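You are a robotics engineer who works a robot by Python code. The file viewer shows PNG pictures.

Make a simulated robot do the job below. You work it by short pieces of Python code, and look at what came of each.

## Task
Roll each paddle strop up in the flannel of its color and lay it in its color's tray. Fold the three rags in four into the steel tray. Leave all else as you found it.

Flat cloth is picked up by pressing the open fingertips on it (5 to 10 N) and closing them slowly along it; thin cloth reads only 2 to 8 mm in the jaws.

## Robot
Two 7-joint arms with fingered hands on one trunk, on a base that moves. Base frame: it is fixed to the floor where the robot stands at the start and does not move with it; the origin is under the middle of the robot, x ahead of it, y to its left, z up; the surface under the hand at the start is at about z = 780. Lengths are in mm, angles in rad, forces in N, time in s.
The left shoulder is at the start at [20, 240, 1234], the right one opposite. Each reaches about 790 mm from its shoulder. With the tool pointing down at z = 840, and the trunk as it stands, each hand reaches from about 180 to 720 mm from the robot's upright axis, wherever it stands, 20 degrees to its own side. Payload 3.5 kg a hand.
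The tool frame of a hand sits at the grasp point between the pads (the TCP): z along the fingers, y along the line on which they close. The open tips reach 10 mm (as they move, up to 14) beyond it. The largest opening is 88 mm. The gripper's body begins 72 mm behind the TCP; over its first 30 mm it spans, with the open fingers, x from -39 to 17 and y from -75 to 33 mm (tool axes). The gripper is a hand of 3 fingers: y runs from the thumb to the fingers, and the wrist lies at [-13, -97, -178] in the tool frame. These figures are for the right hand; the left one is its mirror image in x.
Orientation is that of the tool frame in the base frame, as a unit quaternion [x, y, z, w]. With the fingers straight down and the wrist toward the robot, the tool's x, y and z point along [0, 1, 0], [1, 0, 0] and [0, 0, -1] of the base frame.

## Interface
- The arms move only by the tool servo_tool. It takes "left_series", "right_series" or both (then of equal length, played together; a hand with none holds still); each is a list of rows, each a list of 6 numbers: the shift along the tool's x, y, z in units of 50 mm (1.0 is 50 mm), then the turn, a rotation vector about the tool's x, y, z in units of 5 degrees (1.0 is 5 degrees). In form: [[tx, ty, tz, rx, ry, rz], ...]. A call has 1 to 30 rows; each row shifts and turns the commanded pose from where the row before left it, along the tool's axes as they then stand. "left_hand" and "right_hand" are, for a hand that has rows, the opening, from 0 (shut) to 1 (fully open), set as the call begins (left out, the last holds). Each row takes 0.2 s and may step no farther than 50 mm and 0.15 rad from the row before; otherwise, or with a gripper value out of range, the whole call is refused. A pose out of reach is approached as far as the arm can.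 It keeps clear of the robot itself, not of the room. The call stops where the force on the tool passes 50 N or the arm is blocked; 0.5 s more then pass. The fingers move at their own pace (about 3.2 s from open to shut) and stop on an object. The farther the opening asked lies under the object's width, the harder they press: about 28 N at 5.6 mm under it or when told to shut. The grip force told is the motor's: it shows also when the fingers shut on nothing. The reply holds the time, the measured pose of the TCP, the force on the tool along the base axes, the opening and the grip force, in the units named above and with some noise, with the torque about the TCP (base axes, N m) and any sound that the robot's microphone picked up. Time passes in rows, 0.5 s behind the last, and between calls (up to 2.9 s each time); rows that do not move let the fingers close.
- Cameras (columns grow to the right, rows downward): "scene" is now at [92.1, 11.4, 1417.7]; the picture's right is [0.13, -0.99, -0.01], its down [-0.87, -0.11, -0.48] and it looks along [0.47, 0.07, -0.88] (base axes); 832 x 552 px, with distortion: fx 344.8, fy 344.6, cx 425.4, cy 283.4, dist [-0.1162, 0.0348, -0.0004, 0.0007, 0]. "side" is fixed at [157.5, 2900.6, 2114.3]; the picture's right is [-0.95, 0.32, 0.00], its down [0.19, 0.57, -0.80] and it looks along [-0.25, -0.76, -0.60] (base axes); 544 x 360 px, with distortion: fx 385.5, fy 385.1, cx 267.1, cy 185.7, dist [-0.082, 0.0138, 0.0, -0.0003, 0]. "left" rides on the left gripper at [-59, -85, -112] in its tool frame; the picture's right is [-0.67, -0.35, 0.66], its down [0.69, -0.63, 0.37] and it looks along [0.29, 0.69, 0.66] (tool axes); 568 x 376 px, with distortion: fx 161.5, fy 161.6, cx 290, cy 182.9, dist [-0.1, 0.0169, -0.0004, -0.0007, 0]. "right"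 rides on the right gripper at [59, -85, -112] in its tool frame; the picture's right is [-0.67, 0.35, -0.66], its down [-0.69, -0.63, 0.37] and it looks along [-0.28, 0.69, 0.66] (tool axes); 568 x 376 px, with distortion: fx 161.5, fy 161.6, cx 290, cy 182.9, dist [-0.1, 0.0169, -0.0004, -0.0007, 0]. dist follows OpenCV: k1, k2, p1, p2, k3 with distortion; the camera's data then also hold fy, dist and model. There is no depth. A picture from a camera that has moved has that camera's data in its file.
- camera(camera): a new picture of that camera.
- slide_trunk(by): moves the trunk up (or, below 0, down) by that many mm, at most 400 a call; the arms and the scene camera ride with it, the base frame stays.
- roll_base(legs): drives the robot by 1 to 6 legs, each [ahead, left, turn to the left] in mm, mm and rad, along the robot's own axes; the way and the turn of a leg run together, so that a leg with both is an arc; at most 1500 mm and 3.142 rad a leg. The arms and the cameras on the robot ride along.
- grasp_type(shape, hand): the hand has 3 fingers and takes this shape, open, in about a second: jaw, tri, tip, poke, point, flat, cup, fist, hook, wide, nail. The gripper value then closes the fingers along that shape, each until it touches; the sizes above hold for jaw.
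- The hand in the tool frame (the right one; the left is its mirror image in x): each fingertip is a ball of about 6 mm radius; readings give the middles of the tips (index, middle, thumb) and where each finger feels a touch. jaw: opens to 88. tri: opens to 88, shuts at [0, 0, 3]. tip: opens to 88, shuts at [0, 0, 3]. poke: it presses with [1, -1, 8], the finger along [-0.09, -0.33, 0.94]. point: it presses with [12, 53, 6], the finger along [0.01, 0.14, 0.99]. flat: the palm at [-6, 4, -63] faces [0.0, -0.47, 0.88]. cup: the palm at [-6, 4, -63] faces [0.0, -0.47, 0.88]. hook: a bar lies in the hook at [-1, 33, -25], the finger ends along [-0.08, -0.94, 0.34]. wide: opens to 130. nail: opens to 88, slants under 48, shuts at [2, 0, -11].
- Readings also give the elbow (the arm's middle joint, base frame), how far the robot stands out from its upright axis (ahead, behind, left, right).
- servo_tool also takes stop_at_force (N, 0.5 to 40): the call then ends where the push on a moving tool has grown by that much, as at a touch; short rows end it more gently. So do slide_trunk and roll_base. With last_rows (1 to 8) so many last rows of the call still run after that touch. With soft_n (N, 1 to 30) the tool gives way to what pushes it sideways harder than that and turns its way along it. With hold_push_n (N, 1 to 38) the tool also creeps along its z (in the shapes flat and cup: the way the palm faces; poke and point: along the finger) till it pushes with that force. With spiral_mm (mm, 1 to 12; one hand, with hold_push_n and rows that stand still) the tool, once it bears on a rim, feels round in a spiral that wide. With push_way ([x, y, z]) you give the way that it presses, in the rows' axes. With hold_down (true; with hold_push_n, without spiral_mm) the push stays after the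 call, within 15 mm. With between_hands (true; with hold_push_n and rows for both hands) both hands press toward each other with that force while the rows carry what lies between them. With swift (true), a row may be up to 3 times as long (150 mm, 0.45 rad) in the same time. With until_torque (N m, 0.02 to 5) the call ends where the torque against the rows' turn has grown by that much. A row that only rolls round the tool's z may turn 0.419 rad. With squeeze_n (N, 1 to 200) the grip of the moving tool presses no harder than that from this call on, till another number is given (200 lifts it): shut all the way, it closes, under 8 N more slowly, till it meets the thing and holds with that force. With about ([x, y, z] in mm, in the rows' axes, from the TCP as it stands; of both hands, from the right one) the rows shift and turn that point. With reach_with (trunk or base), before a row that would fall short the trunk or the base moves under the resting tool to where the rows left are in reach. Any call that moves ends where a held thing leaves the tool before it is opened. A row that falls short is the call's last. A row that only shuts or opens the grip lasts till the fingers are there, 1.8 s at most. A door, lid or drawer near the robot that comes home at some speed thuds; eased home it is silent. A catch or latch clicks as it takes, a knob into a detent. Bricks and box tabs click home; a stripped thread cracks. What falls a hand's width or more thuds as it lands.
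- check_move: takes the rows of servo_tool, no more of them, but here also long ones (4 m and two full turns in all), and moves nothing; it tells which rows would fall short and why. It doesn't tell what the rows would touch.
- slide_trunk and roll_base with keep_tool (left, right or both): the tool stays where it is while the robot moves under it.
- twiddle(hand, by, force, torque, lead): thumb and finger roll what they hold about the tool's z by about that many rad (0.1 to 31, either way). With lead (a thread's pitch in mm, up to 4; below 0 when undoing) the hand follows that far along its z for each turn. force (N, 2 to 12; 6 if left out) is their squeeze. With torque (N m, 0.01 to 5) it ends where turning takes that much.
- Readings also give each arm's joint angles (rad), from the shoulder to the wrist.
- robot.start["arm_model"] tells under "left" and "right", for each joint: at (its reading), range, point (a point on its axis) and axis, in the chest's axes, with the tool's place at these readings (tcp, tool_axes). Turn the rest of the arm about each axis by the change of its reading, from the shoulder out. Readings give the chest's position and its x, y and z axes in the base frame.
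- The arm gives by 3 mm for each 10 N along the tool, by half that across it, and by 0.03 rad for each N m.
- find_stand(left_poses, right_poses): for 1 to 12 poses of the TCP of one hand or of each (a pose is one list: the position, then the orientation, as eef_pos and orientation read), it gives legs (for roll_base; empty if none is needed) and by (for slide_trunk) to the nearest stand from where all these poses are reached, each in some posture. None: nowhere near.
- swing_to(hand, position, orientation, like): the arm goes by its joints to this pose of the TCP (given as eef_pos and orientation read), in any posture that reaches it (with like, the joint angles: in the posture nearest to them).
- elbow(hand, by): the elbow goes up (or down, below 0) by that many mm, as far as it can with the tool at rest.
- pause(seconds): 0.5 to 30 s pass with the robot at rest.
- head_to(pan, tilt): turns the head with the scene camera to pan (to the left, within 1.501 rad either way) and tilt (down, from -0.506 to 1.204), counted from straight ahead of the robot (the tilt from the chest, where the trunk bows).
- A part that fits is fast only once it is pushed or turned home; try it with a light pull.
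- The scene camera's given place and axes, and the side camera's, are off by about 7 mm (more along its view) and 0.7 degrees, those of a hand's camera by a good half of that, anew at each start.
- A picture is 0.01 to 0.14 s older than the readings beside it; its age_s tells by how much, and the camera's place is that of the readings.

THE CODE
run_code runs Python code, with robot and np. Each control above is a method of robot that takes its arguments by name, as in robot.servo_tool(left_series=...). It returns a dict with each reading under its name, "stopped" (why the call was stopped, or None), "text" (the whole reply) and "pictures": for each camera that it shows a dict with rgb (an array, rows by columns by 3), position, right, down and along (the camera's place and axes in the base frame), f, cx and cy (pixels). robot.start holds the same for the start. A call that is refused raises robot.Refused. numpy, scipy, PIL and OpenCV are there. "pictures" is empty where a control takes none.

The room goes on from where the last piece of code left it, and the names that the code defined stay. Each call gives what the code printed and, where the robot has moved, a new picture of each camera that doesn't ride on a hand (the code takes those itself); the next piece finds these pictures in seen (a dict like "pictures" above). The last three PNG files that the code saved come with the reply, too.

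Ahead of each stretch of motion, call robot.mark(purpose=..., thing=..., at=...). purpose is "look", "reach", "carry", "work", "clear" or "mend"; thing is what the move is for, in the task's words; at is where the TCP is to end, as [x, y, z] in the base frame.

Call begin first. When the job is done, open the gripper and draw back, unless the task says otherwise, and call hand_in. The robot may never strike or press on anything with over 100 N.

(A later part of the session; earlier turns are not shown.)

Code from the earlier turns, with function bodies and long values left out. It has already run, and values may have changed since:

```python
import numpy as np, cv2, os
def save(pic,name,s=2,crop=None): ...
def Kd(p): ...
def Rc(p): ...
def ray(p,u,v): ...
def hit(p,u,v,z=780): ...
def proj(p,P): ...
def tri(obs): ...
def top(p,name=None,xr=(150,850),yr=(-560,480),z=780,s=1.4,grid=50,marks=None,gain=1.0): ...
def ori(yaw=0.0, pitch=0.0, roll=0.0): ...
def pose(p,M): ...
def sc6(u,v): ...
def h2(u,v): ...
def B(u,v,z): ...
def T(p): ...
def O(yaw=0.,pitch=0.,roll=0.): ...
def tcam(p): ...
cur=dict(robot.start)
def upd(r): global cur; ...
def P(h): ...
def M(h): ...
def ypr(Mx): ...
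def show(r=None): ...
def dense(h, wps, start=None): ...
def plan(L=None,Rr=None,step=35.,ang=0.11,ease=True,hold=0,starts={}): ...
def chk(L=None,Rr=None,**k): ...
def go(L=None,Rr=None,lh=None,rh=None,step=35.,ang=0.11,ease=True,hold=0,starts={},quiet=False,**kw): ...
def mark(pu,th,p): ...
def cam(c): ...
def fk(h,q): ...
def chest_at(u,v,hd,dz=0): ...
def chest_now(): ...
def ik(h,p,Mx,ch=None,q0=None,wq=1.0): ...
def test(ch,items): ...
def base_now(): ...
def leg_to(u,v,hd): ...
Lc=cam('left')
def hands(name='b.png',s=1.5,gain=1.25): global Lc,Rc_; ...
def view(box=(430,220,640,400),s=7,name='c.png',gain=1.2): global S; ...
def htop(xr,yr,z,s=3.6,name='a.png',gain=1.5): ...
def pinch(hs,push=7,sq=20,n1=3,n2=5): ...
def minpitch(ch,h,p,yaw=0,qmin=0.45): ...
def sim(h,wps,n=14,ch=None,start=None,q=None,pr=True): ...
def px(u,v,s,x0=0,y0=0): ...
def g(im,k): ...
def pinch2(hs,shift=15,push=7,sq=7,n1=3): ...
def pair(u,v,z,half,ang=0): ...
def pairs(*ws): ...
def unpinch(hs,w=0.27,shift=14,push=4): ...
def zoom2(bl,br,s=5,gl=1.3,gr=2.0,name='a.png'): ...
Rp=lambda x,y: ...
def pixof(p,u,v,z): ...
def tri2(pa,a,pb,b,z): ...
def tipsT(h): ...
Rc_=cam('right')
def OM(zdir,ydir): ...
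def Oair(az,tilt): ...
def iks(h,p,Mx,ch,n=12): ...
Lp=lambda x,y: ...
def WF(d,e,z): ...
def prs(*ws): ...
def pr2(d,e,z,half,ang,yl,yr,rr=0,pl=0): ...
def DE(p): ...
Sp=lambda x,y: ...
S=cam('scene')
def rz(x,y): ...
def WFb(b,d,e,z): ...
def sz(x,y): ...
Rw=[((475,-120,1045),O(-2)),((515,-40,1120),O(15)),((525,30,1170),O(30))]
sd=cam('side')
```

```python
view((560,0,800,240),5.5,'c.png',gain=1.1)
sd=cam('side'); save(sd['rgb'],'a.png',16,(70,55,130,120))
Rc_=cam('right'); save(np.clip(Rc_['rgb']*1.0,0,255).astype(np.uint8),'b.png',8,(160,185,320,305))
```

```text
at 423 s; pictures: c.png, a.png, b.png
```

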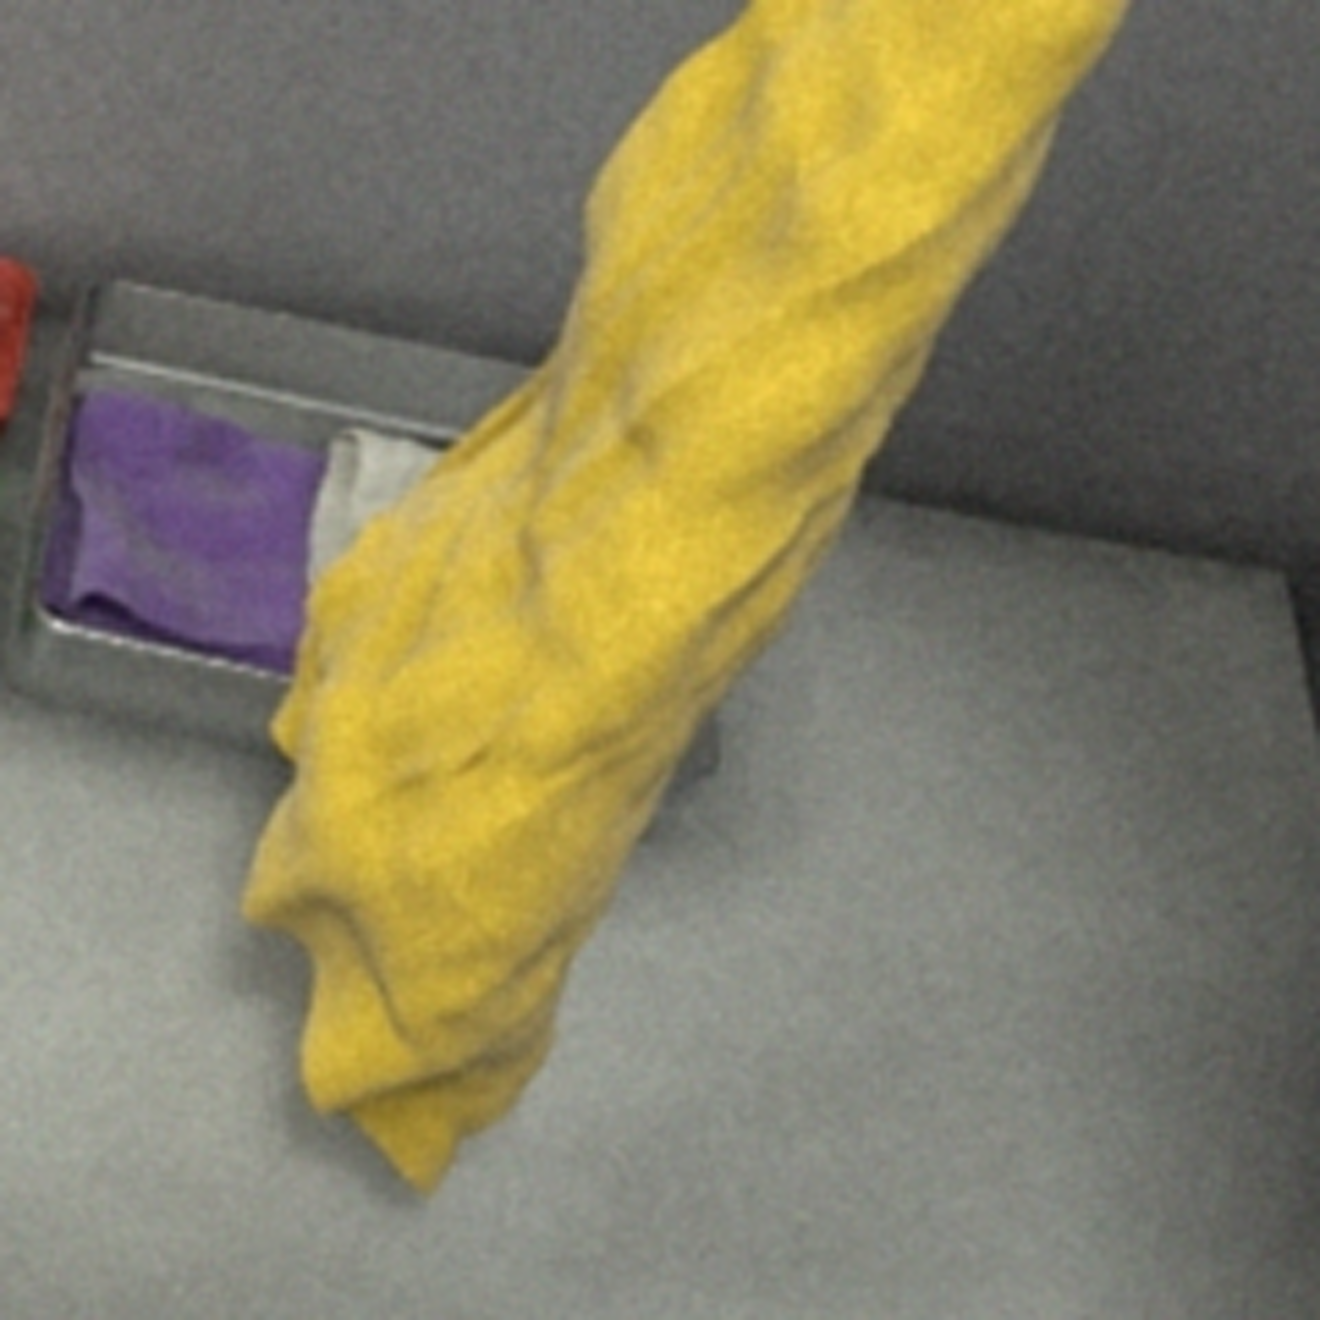

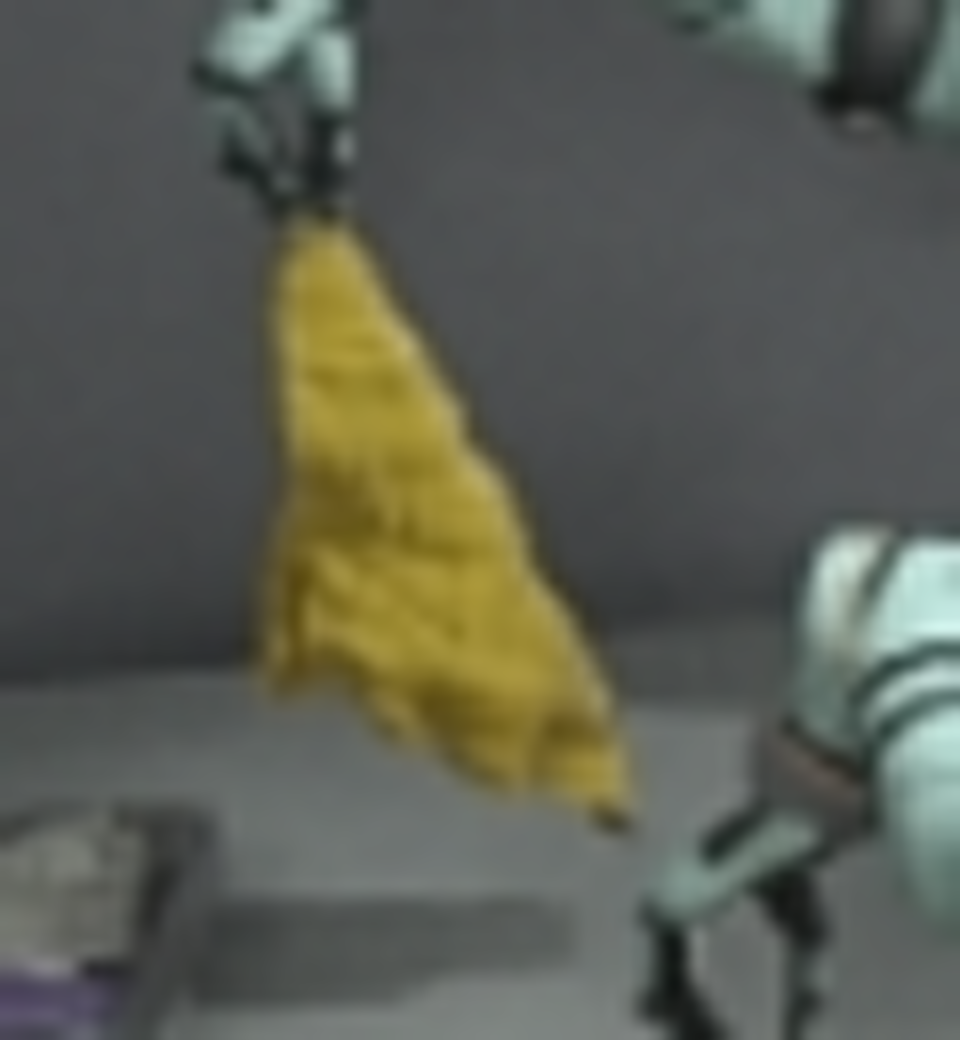

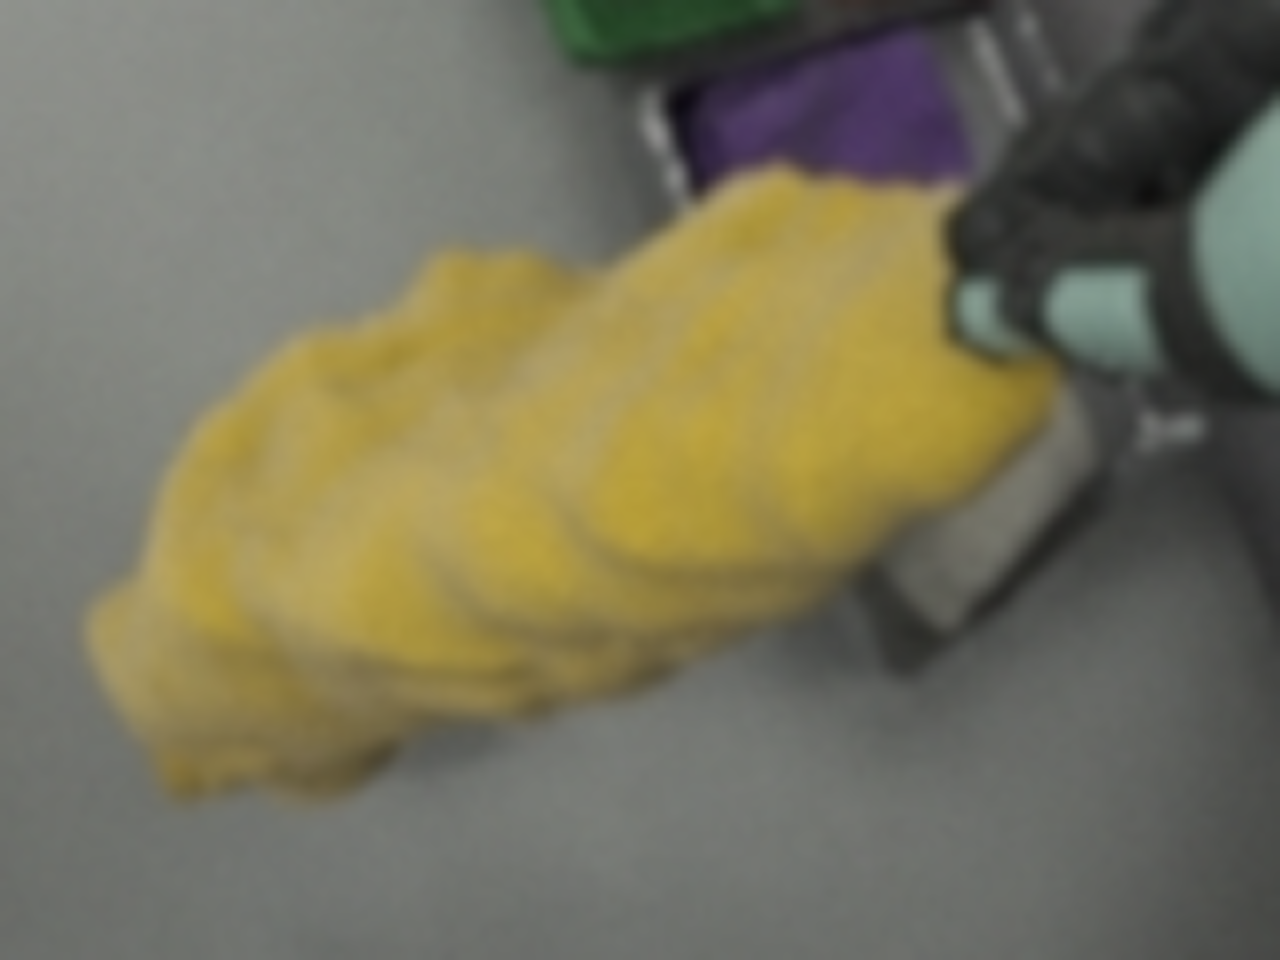

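```python
def sz(x,y): return (S,560+x/5.5,y/5.5)
def dz_(x,y): return (sd,70+x/16,55+y/16)
def rz8(x,y): return (Rc_,160+x/8,185+y/8)
print('tcp in side',(np.array(proj(sd,P('right')))-[70,55])*16)
print('tip',tri([sz(430,1195),dz_(620,825)]),tri([sz(430,1195),rz8(175,795)]))
for a in [(275,735),(320,590),(245,905),(320,1108),(590,210)]:
    for b in [(280,690),(320,635),(400,735),(520,790),(300,560)]:
        t=tri([sz(*a),dz_(*b)])
        if t[1][0]<14: print(a,b,t, (np.array(proj(Rc_,t[0]))-[160,185])*8)
top(sd,'a.png',xr=(250,750),yr=(-300,300),z=780,s=2,gain=1.4)
```

```text
tcp in side [294.2 193.8]
tip (array([470.4, -37.1, 822.8]), [1.4079381021583515, 1.4079381021583084]) (array([466.6, -34.7, 829.2]), [0.1656825448135087, 0.1656825448135592])
(275, 735) (400, 735) (array([535. ,  62.9, 922.7]), [1.7563275365767121, 1.756327536576728]) [372.6 314.8]
(320, 590) (280, 690) (array([581.7,  58.6, 944.2]), [3.190747648329364, 3.1907476483295167]) [569. 250.]
(320, 590) (320, 635) (array([553.1,  66.5, 968.8]), [7.114448515785758, 7.114448515785926]) [492.9 238.6]
(245, 905) (520, 790) (array([492. ,  58. , 891.5]), [6.6075423344974595, 6.607542334497509]) [184.  416.5]
at 423 s; pictures: a.png
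```

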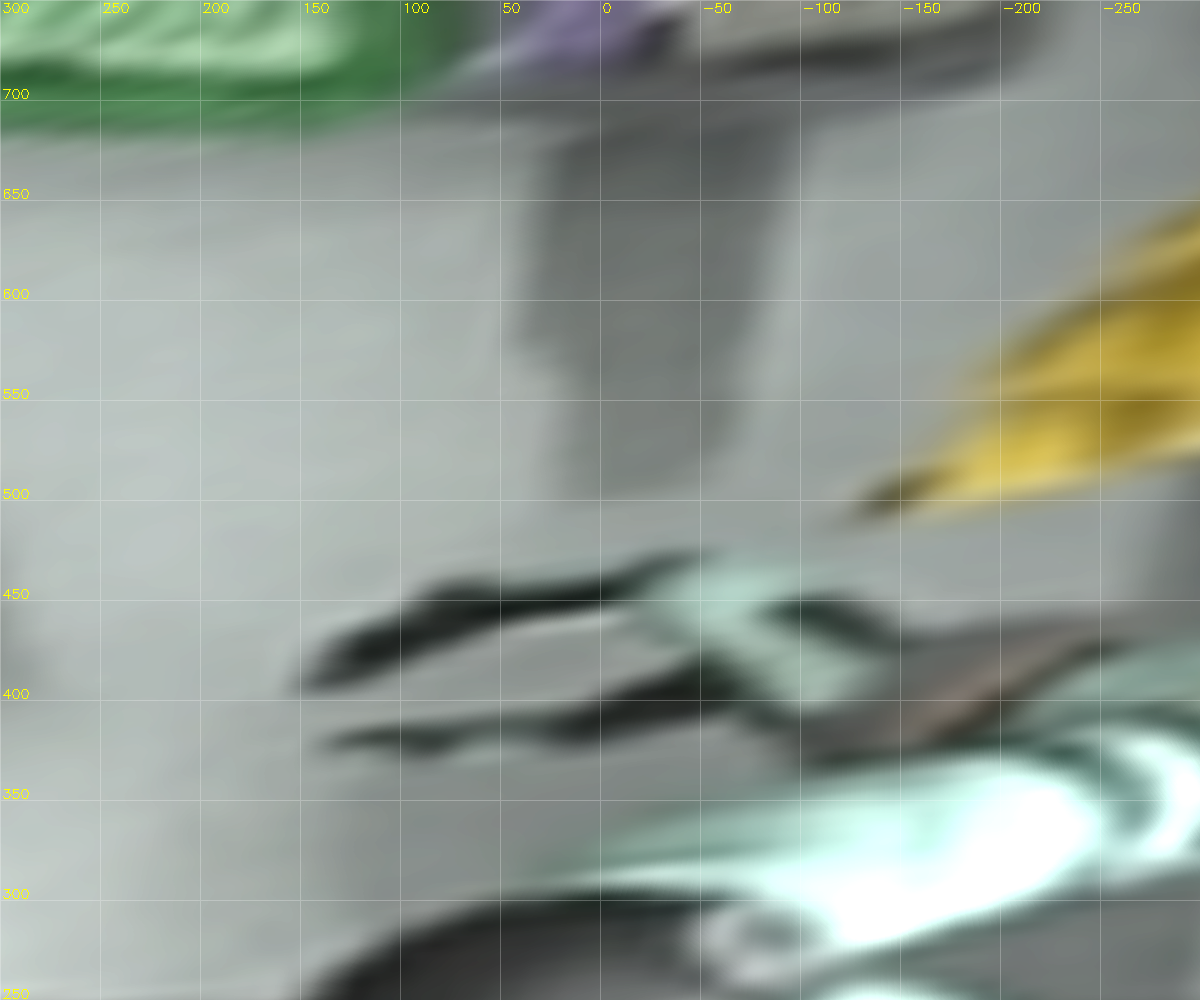

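```python
S0=np.array([616,208.]);dv=np.array([np.cos(np.radians(-125)),np.sin(np.radians(-125))])
def sw(s,z,p=0,y=36): return (np.r_[S0+s*dv,z],O(y,p))
Rw0=[((575,125,1165),O(33,14)),sw(0,1142,26)]
Rw1=[sw(50,1114,22),sw(125,1075,14),sw(225,1000,5)]
Rw2=[sw(320,915),sw(400,840),sw(445,802)]
_=sim('right',Rw0+Rw1+Rw2,n=10)
print(chk(None,Rw0+Rw1+Rw2))
```

```text
[ 526.   30. 1170.] 0.0 [ 296. -183. 1158.] [ 448.  -29. 1348.] [1.42, 1.01, -0.41, 1.52, 1.96, -2.1, 1.02]
[ 566.  107. 1167.] 0.0 [ 317. -132. 1133.] [ 463.   27. 1322.] [1.41, 0.81, -0.38, 1.47, 1.61, -1.84, 0.86]
[ 606.  187. 1153.] 0.0 [ 326.  -79. 1114.] [ 486.   88. 1284.] [1.42, 0.63, -0.41, 1.34, 1.29, -1.51, 0.69]
[ 609.  198. 1132.] 0.0 [ 323.  -80. 1092.] [ 486.   93. 1254.] [1.36, 0.61, -0.42, 1.38, 1.21, -1.39, 0.65]
[ 580.  157. 1107.] 0.0 [ 311. -122. 1076.] [ 464.   56. 1240.] [1.25, 0.72, -0.4, 1.56, 1.32, -1.5, 0.73]
[ 544.  106. 1075.] 0.0 [ 290. -171. 1065.] [ 441.   15. 1224.] [1.12, 0.85, -0.37, 1.72, 1.47, -1.6, 0.79]
[ 498.   40. 1016.] 0.0 [ 245. -231. 1047.] [ 411.  -39. 1181.] [0.89, 1.01, -0.31, 1.89, 1.58, -1.62, 0.78]
[453. -24. 949.] 0.0 [ 180. -279. 1025.] [ 378.  -95. 1123.] [0.56, 1.11, -0.17, 2.01, 1.59, -1.53, 0.66]
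[412. -83. 882.] 0.0 [ 107. -305. 1000.] [ 341. -150. 1060.] [0.2, 1.11, -0.0, 2.06, 1.53, -1.39, 0.45]
[ 380. -129.  830.] 0.0 [  47. -309.  980.] [ 309. -196. 1008.] [-0.04, 1.03, 0.12, 2.03, 1.49, -1.27, 0.2]
[ 361. -157.  802.] 0.0 [  15. -307.  973.] [ 290. -224.  980.] [-0.16, 0.98, 0.18, 1.99, 1.5, -1.2, 0.04]
every row is in reach
right fingertips at the last pose, as now bent (base frame): [[335.0, -201.0, 800.0], [343.0, -211.0, 798.0], [333.0, -208.0, 799.0]]
at 423 s; pictures: scene, side
```

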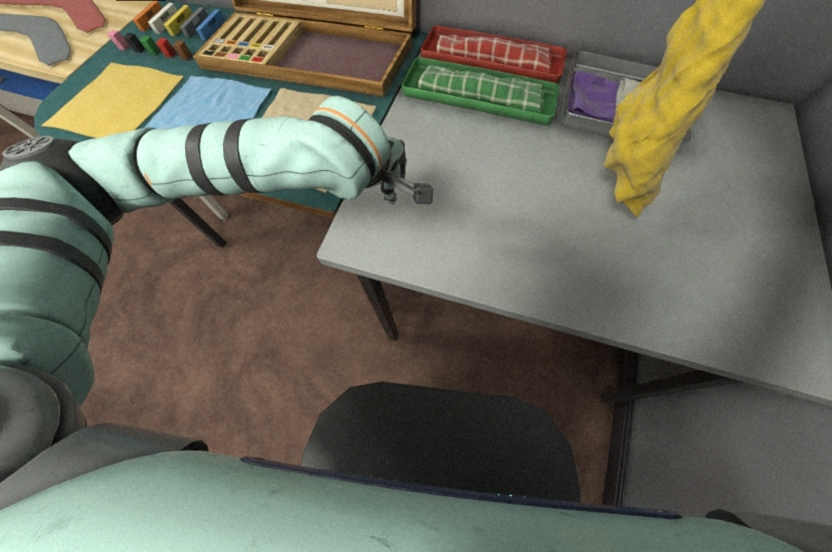

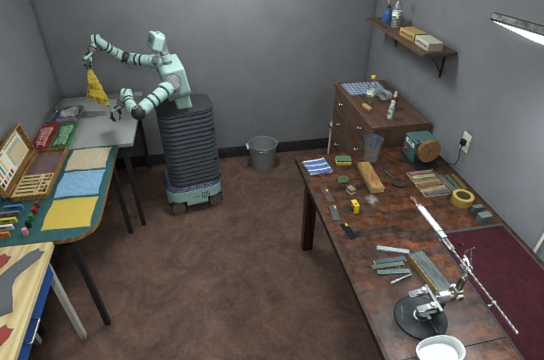

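```python
mark('carry','yellow rag: to the free table',Rw0[-1][0])
r=go(None,Rw0,step=22)
view((430,0,700,220),5.5,'c.png',gain=1.1)
hands('b.png',gain=1.1)
sd=cam('side'); save(sd['rgb'],'a.png',14,(55,60,125,135))
```

```text
L p [346.8 361.  899.9] ypr [7.4 0.4 0.1] F [-0.2  0.1 -0.1] w 19.2 gf 0.0 elb [ 146.  630. 1065.] q [1.162, 0.895, -1.091, 2.206, 1.258, -1.895, 2.035]
R p [ 615.4  207.7 1140.9] ypr [36.1 25.8 -0.2] F [-2.9 -1.9  1.7] w 0.0 gf 8.1 elb [ 321.  -67. 1096.] q [1.37, 0.567, -0.384, 1.342, 1.173, -1.381, 0.618]
t 426.1 base [-88.2 175.9] 9.9 trunk [-219.0, 236.0]
at 428 s; pictures: scene, side, c.png, b.png, a.png
```

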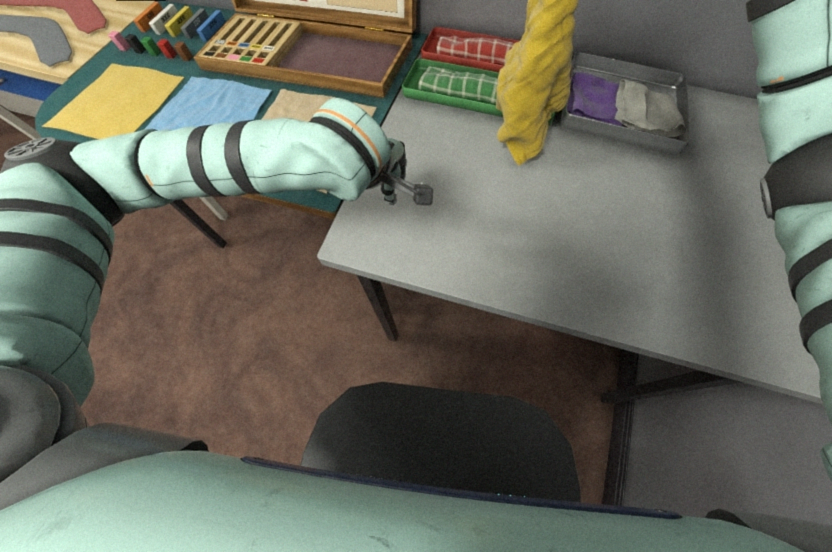

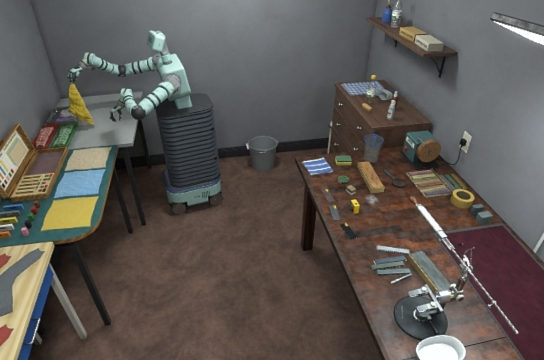

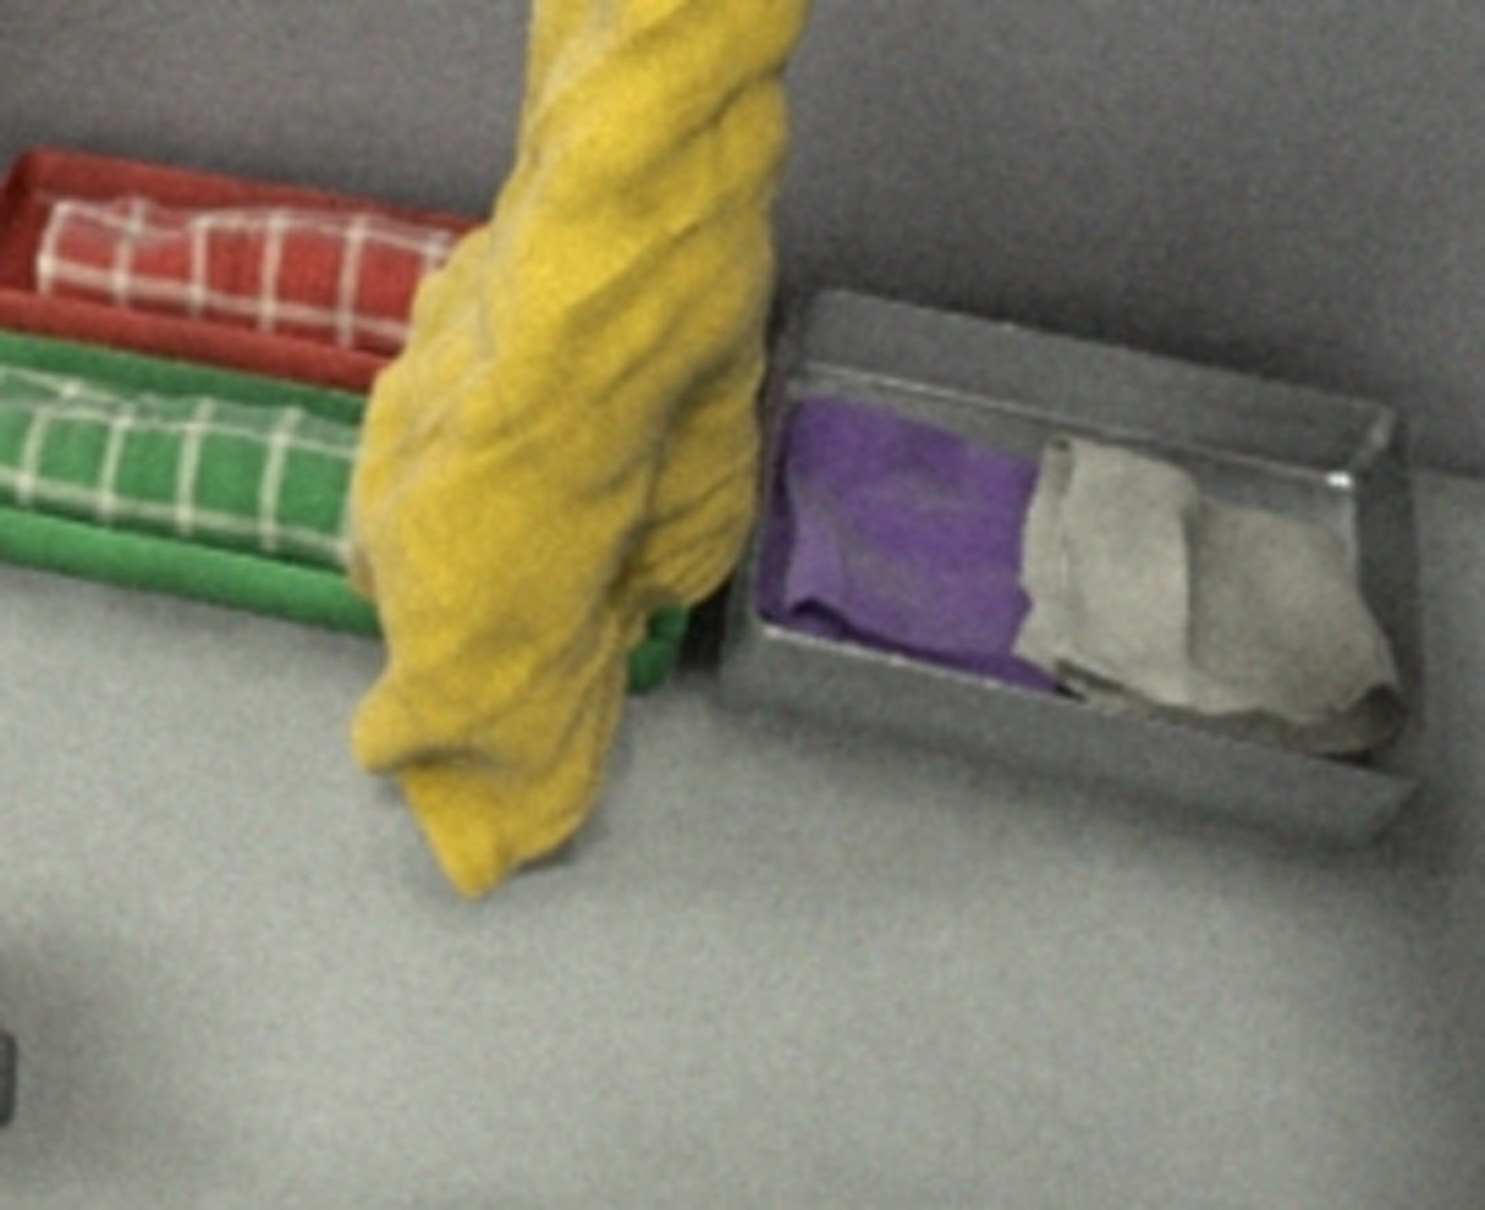

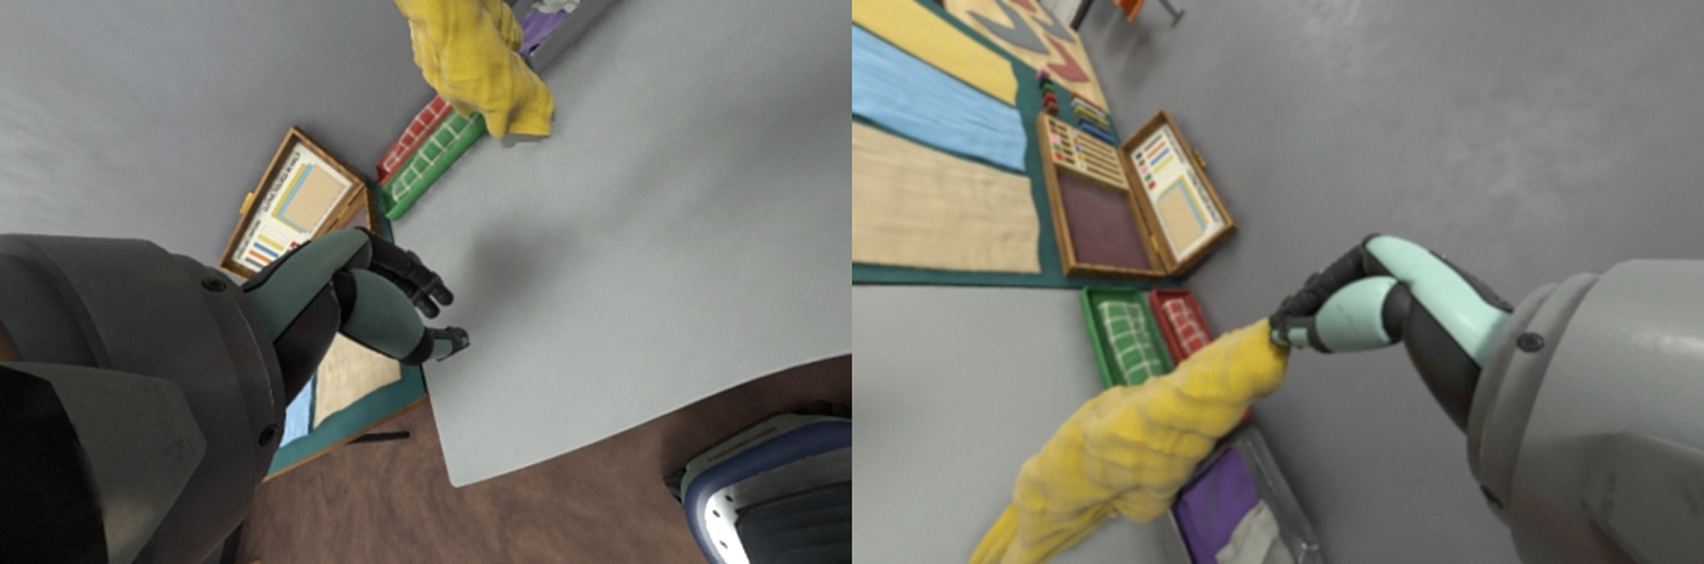

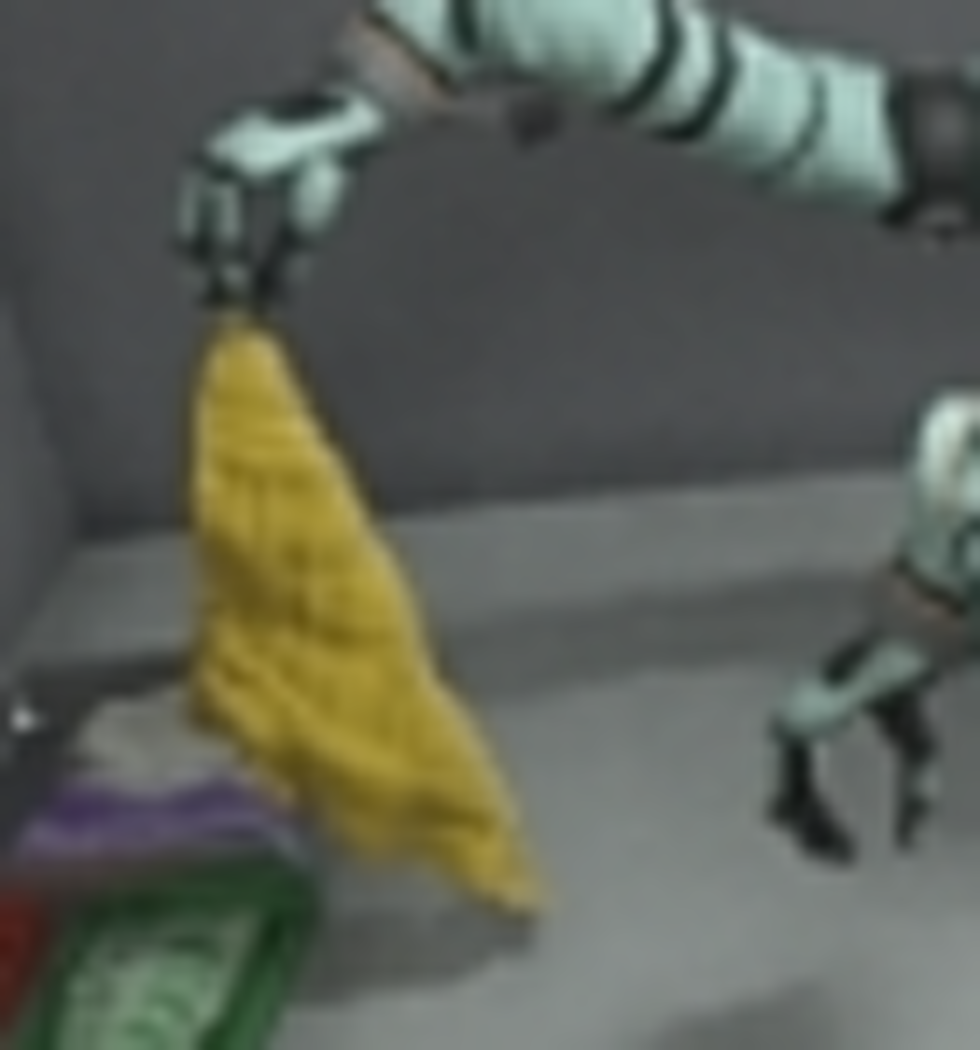

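```python
Rw=[((540,150,1150),O(62,14)),((450,100,1150),O(100,3))]
_=sim('right',Rw,n=4)
mark('reach','yellow rag: turn its side corner to the left hand',(450,100,1150))
r=go(None,Rw,step=18,ang=0.09)
view((500,0,800,260),5,'c.png',gain=1.1)
hands('b.png',gain=1.1)
sd=cam('side'); save(sd['rgb'],'a.png',14,(70,45,140,125))
```

```text
[ 615.  208. 1141.] 0.0 [ 324.  -67. 1094.] [ 490.  101. 1259.] [1.37, 0.56, -0.39, 1.34, 1.17, -1.38, 0.62]
[ 579.  178. 1147.] 0.0 [ 322.  -95. 1103.] [ 488.   56. 1282.] [1.36, 0.66, -0.33, 1.38, 1.53, -1.55, 0.44]
[ 540.  150. 1150.] 0.0 [ 319. -117. 1113.] [ 487.   23. 1299.] [1.36, 0.73, -0.31, 1.39, 1.87, -1.75, 0.34]
[ 497.  124. 1150.] 0.0 [ 316. -132. 1125.] [ 488.    2. 1312.] [1.38, 0.8, -0.32, 1.38, 2.25, -1.99, 0.2]
[ 450.  100. 1150.] 0.0 [ 311. -148. 1142.] [ 481.   -2. 1323.] [1.41, 0.88, -0.4, 1.4, 2.63, -2.22, 0.13]
L p [346.8 360.6 900. ] ypr [7.4 0.4 0.1] F [0.  0.  0.3] w 19.2 gf 0.0 elb [ 146.  630. 1065.] q [1.164, 0.897, -1.089, 2.206, 1.262, -1.895, 2.035]
R p [ 449.7   99.3 1151. ] ypr [100.    2.9   0.1] F [-0.2 -1.7  0.2] w 0.0 gf 8.0 elb [ 307. -148. 1144.] q [1.417, 0.88, -0.396, 1.395, 2.639, -2.229, 0.14]
t 431.6 base [-88.2 175.9] 9.9 trunk [-219.0, 236.0]
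at 434 s; pictures: scene, side, c.png, b.png, a.png
```

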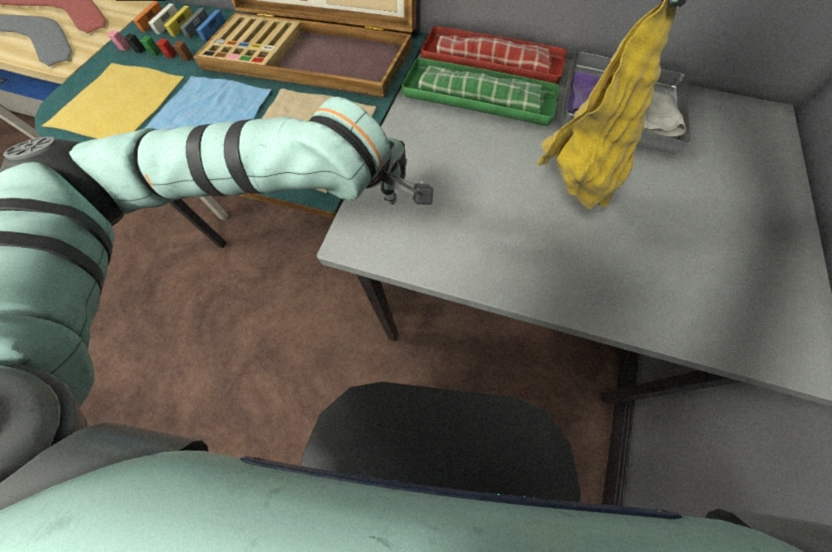

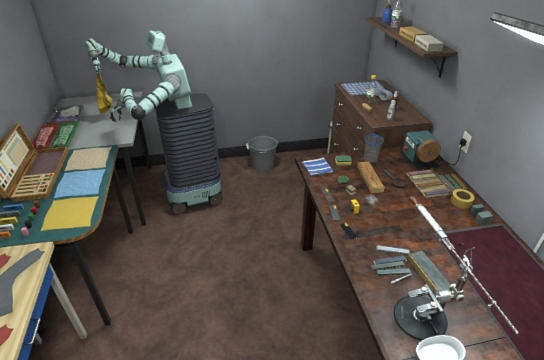

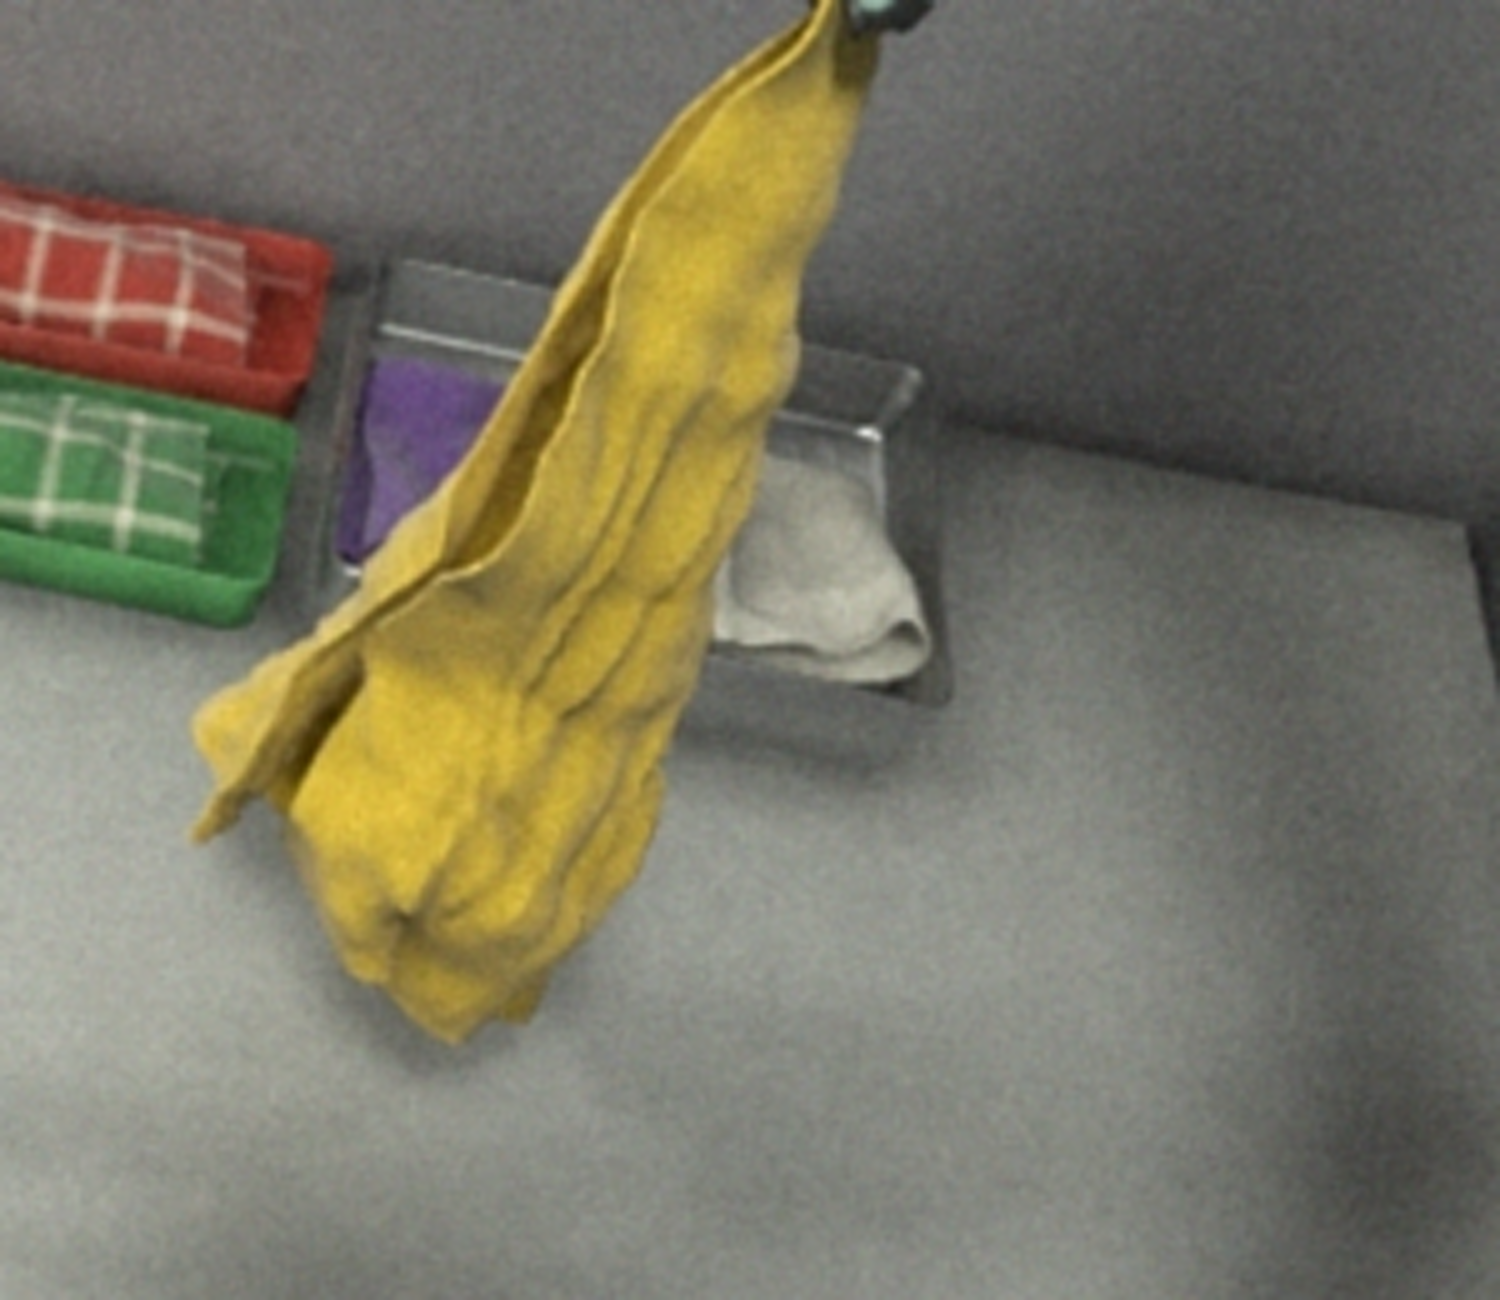

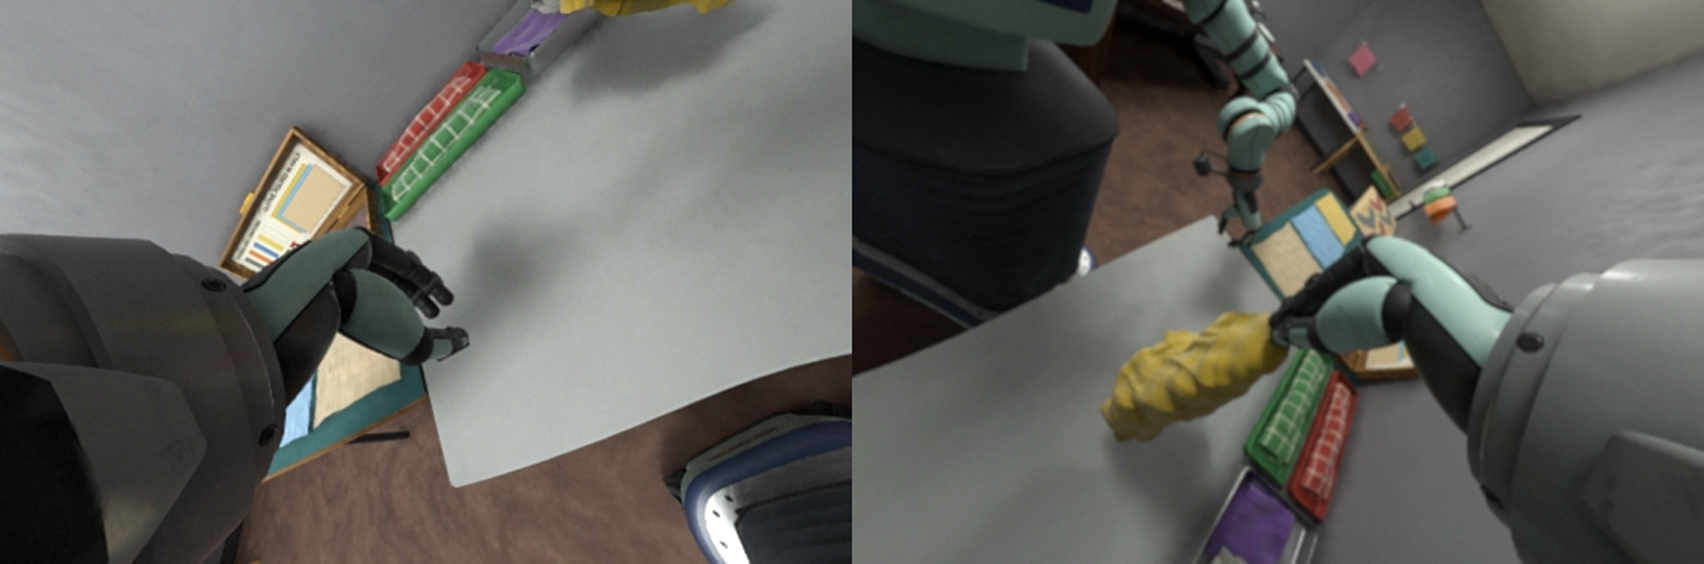

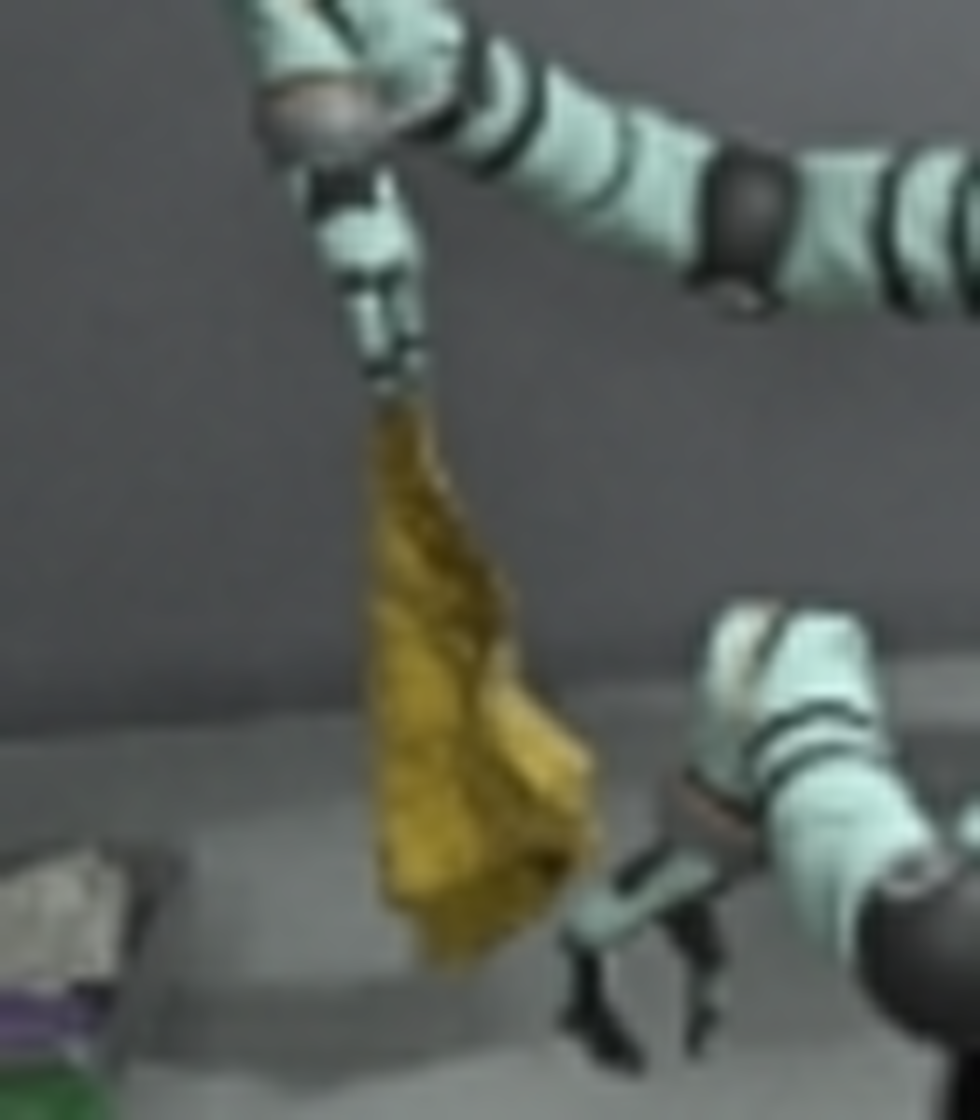

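```python
def sz(x,y): return (S,500+x/5,y/5)
def dz_(x,y): return (sd,70+x/14,45+y/14)
for a in [(200,835),(195,720),(455,1040),(520,1020),(370,980),(295,810)]:
    for b in [(450,965),(390,895),(590,850),(590,770),(490,700)]:
        t=tri([sz(*a),dz_(*b)])
        if t[1][0]<14: print(a,b,t, np.array(proj(Lc,t[0]))*1.5)
print(tri([sz(200,835),(Lc,563/1.5,11/1.5)]))
save(np.clip(Lc['rgb']*1.2,0,255).astype(np.uint8),'a.png',8,(350,0,520,70))
for z in (860,880,900,920): print(hit(*sz(200,835),z))
```

```text
(200, 835) (450, 965) (array([488.4, 154. , 857.5]), [6.271090278116677, 6.27109027811668]) [593.   72.5]
(200, 835) (590, 770) (array([388.4, 166.4, 962.4]), [3.5320418301976657, 3.5320418301974534]) [ 800.3 -303.8]
(195, 720) (390, 895) (array([501.6, 167.1, 901.6]), [0.38556395699712304, 0.3855639569972385]) [555.2  35.5]
(195, 720) (490, 700) (array([417. , 173.8, 995.5]), [12.75344679438153, 12.753446794381732]) [ 687.5 -503.6]
(455, 1040) (450, 965) (array([508.8,  31.8, 789.1]), [10.227652528763988, 10.227652528763647]) [702.4  30.7]
(455, 1040) (590, 850) (array([421. ,  63.6, 872.1]), [2.3906344552412886, 2.390634455240941]) [ 999.5 -237.5]
(455, 1040) (590, 770) (array([400.4,  73.5, 913.8]), [9.18159730636079, 9.181597306360798]) [-15000. -15000.]
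(520, 1020) (450, 965) (array([520.3,   8.8, 784.1]), [2.3753195161362113, 2.3753195161363077]) [717.1  12.2]
(520, 1020) (590, 850) (array([429.6,  45.3, 869. ]), [8.960507332749044, 8.960507332749037]) [1106.  -347.1]
(520, 1020) (590, 770) (array([408.6,  56.2, 910.7]), [3.1812447934653743, 3.1812447934654418]) [-15000. -15000.]
(370, 980) (450, 965) (array([501. ,  74.1, 811.7]), [5.801061153061242, 5.801061153061357]) [665.5  47.7]
(370, 980) (590, 850) (array([415.4,  98.6, 890.1]), [5.907831619034057, 5.907831619033937]) [ 840.2 -123.8]
(370, 980) (590, 770) (array([395.7, 105.5, 929.7]), [5.796548667665552, 5.7965486676655935]) [-15000. -15000.]
(295, 810) (390, 895) (array([508.7, 123.8, 876.8]), [6.691407023965382, 6.691407023965487]) [600.9  22. ]
(295, 810) (590, 770) (array([397.9, 144.7, 959.2]), [11.016890375687415, 11.016890375687678]) [ 985.  -569.1]
(array([450.4, 169.6, 921.8]), [15.686198827900292, 15.686198827900215])
[494.6 152.8 860. ]
[474.8 155.3 880. ]
[455.1 157.8 900. ]
[435.3 160.3 920. ]
at 434 s; pictures: a.png
```

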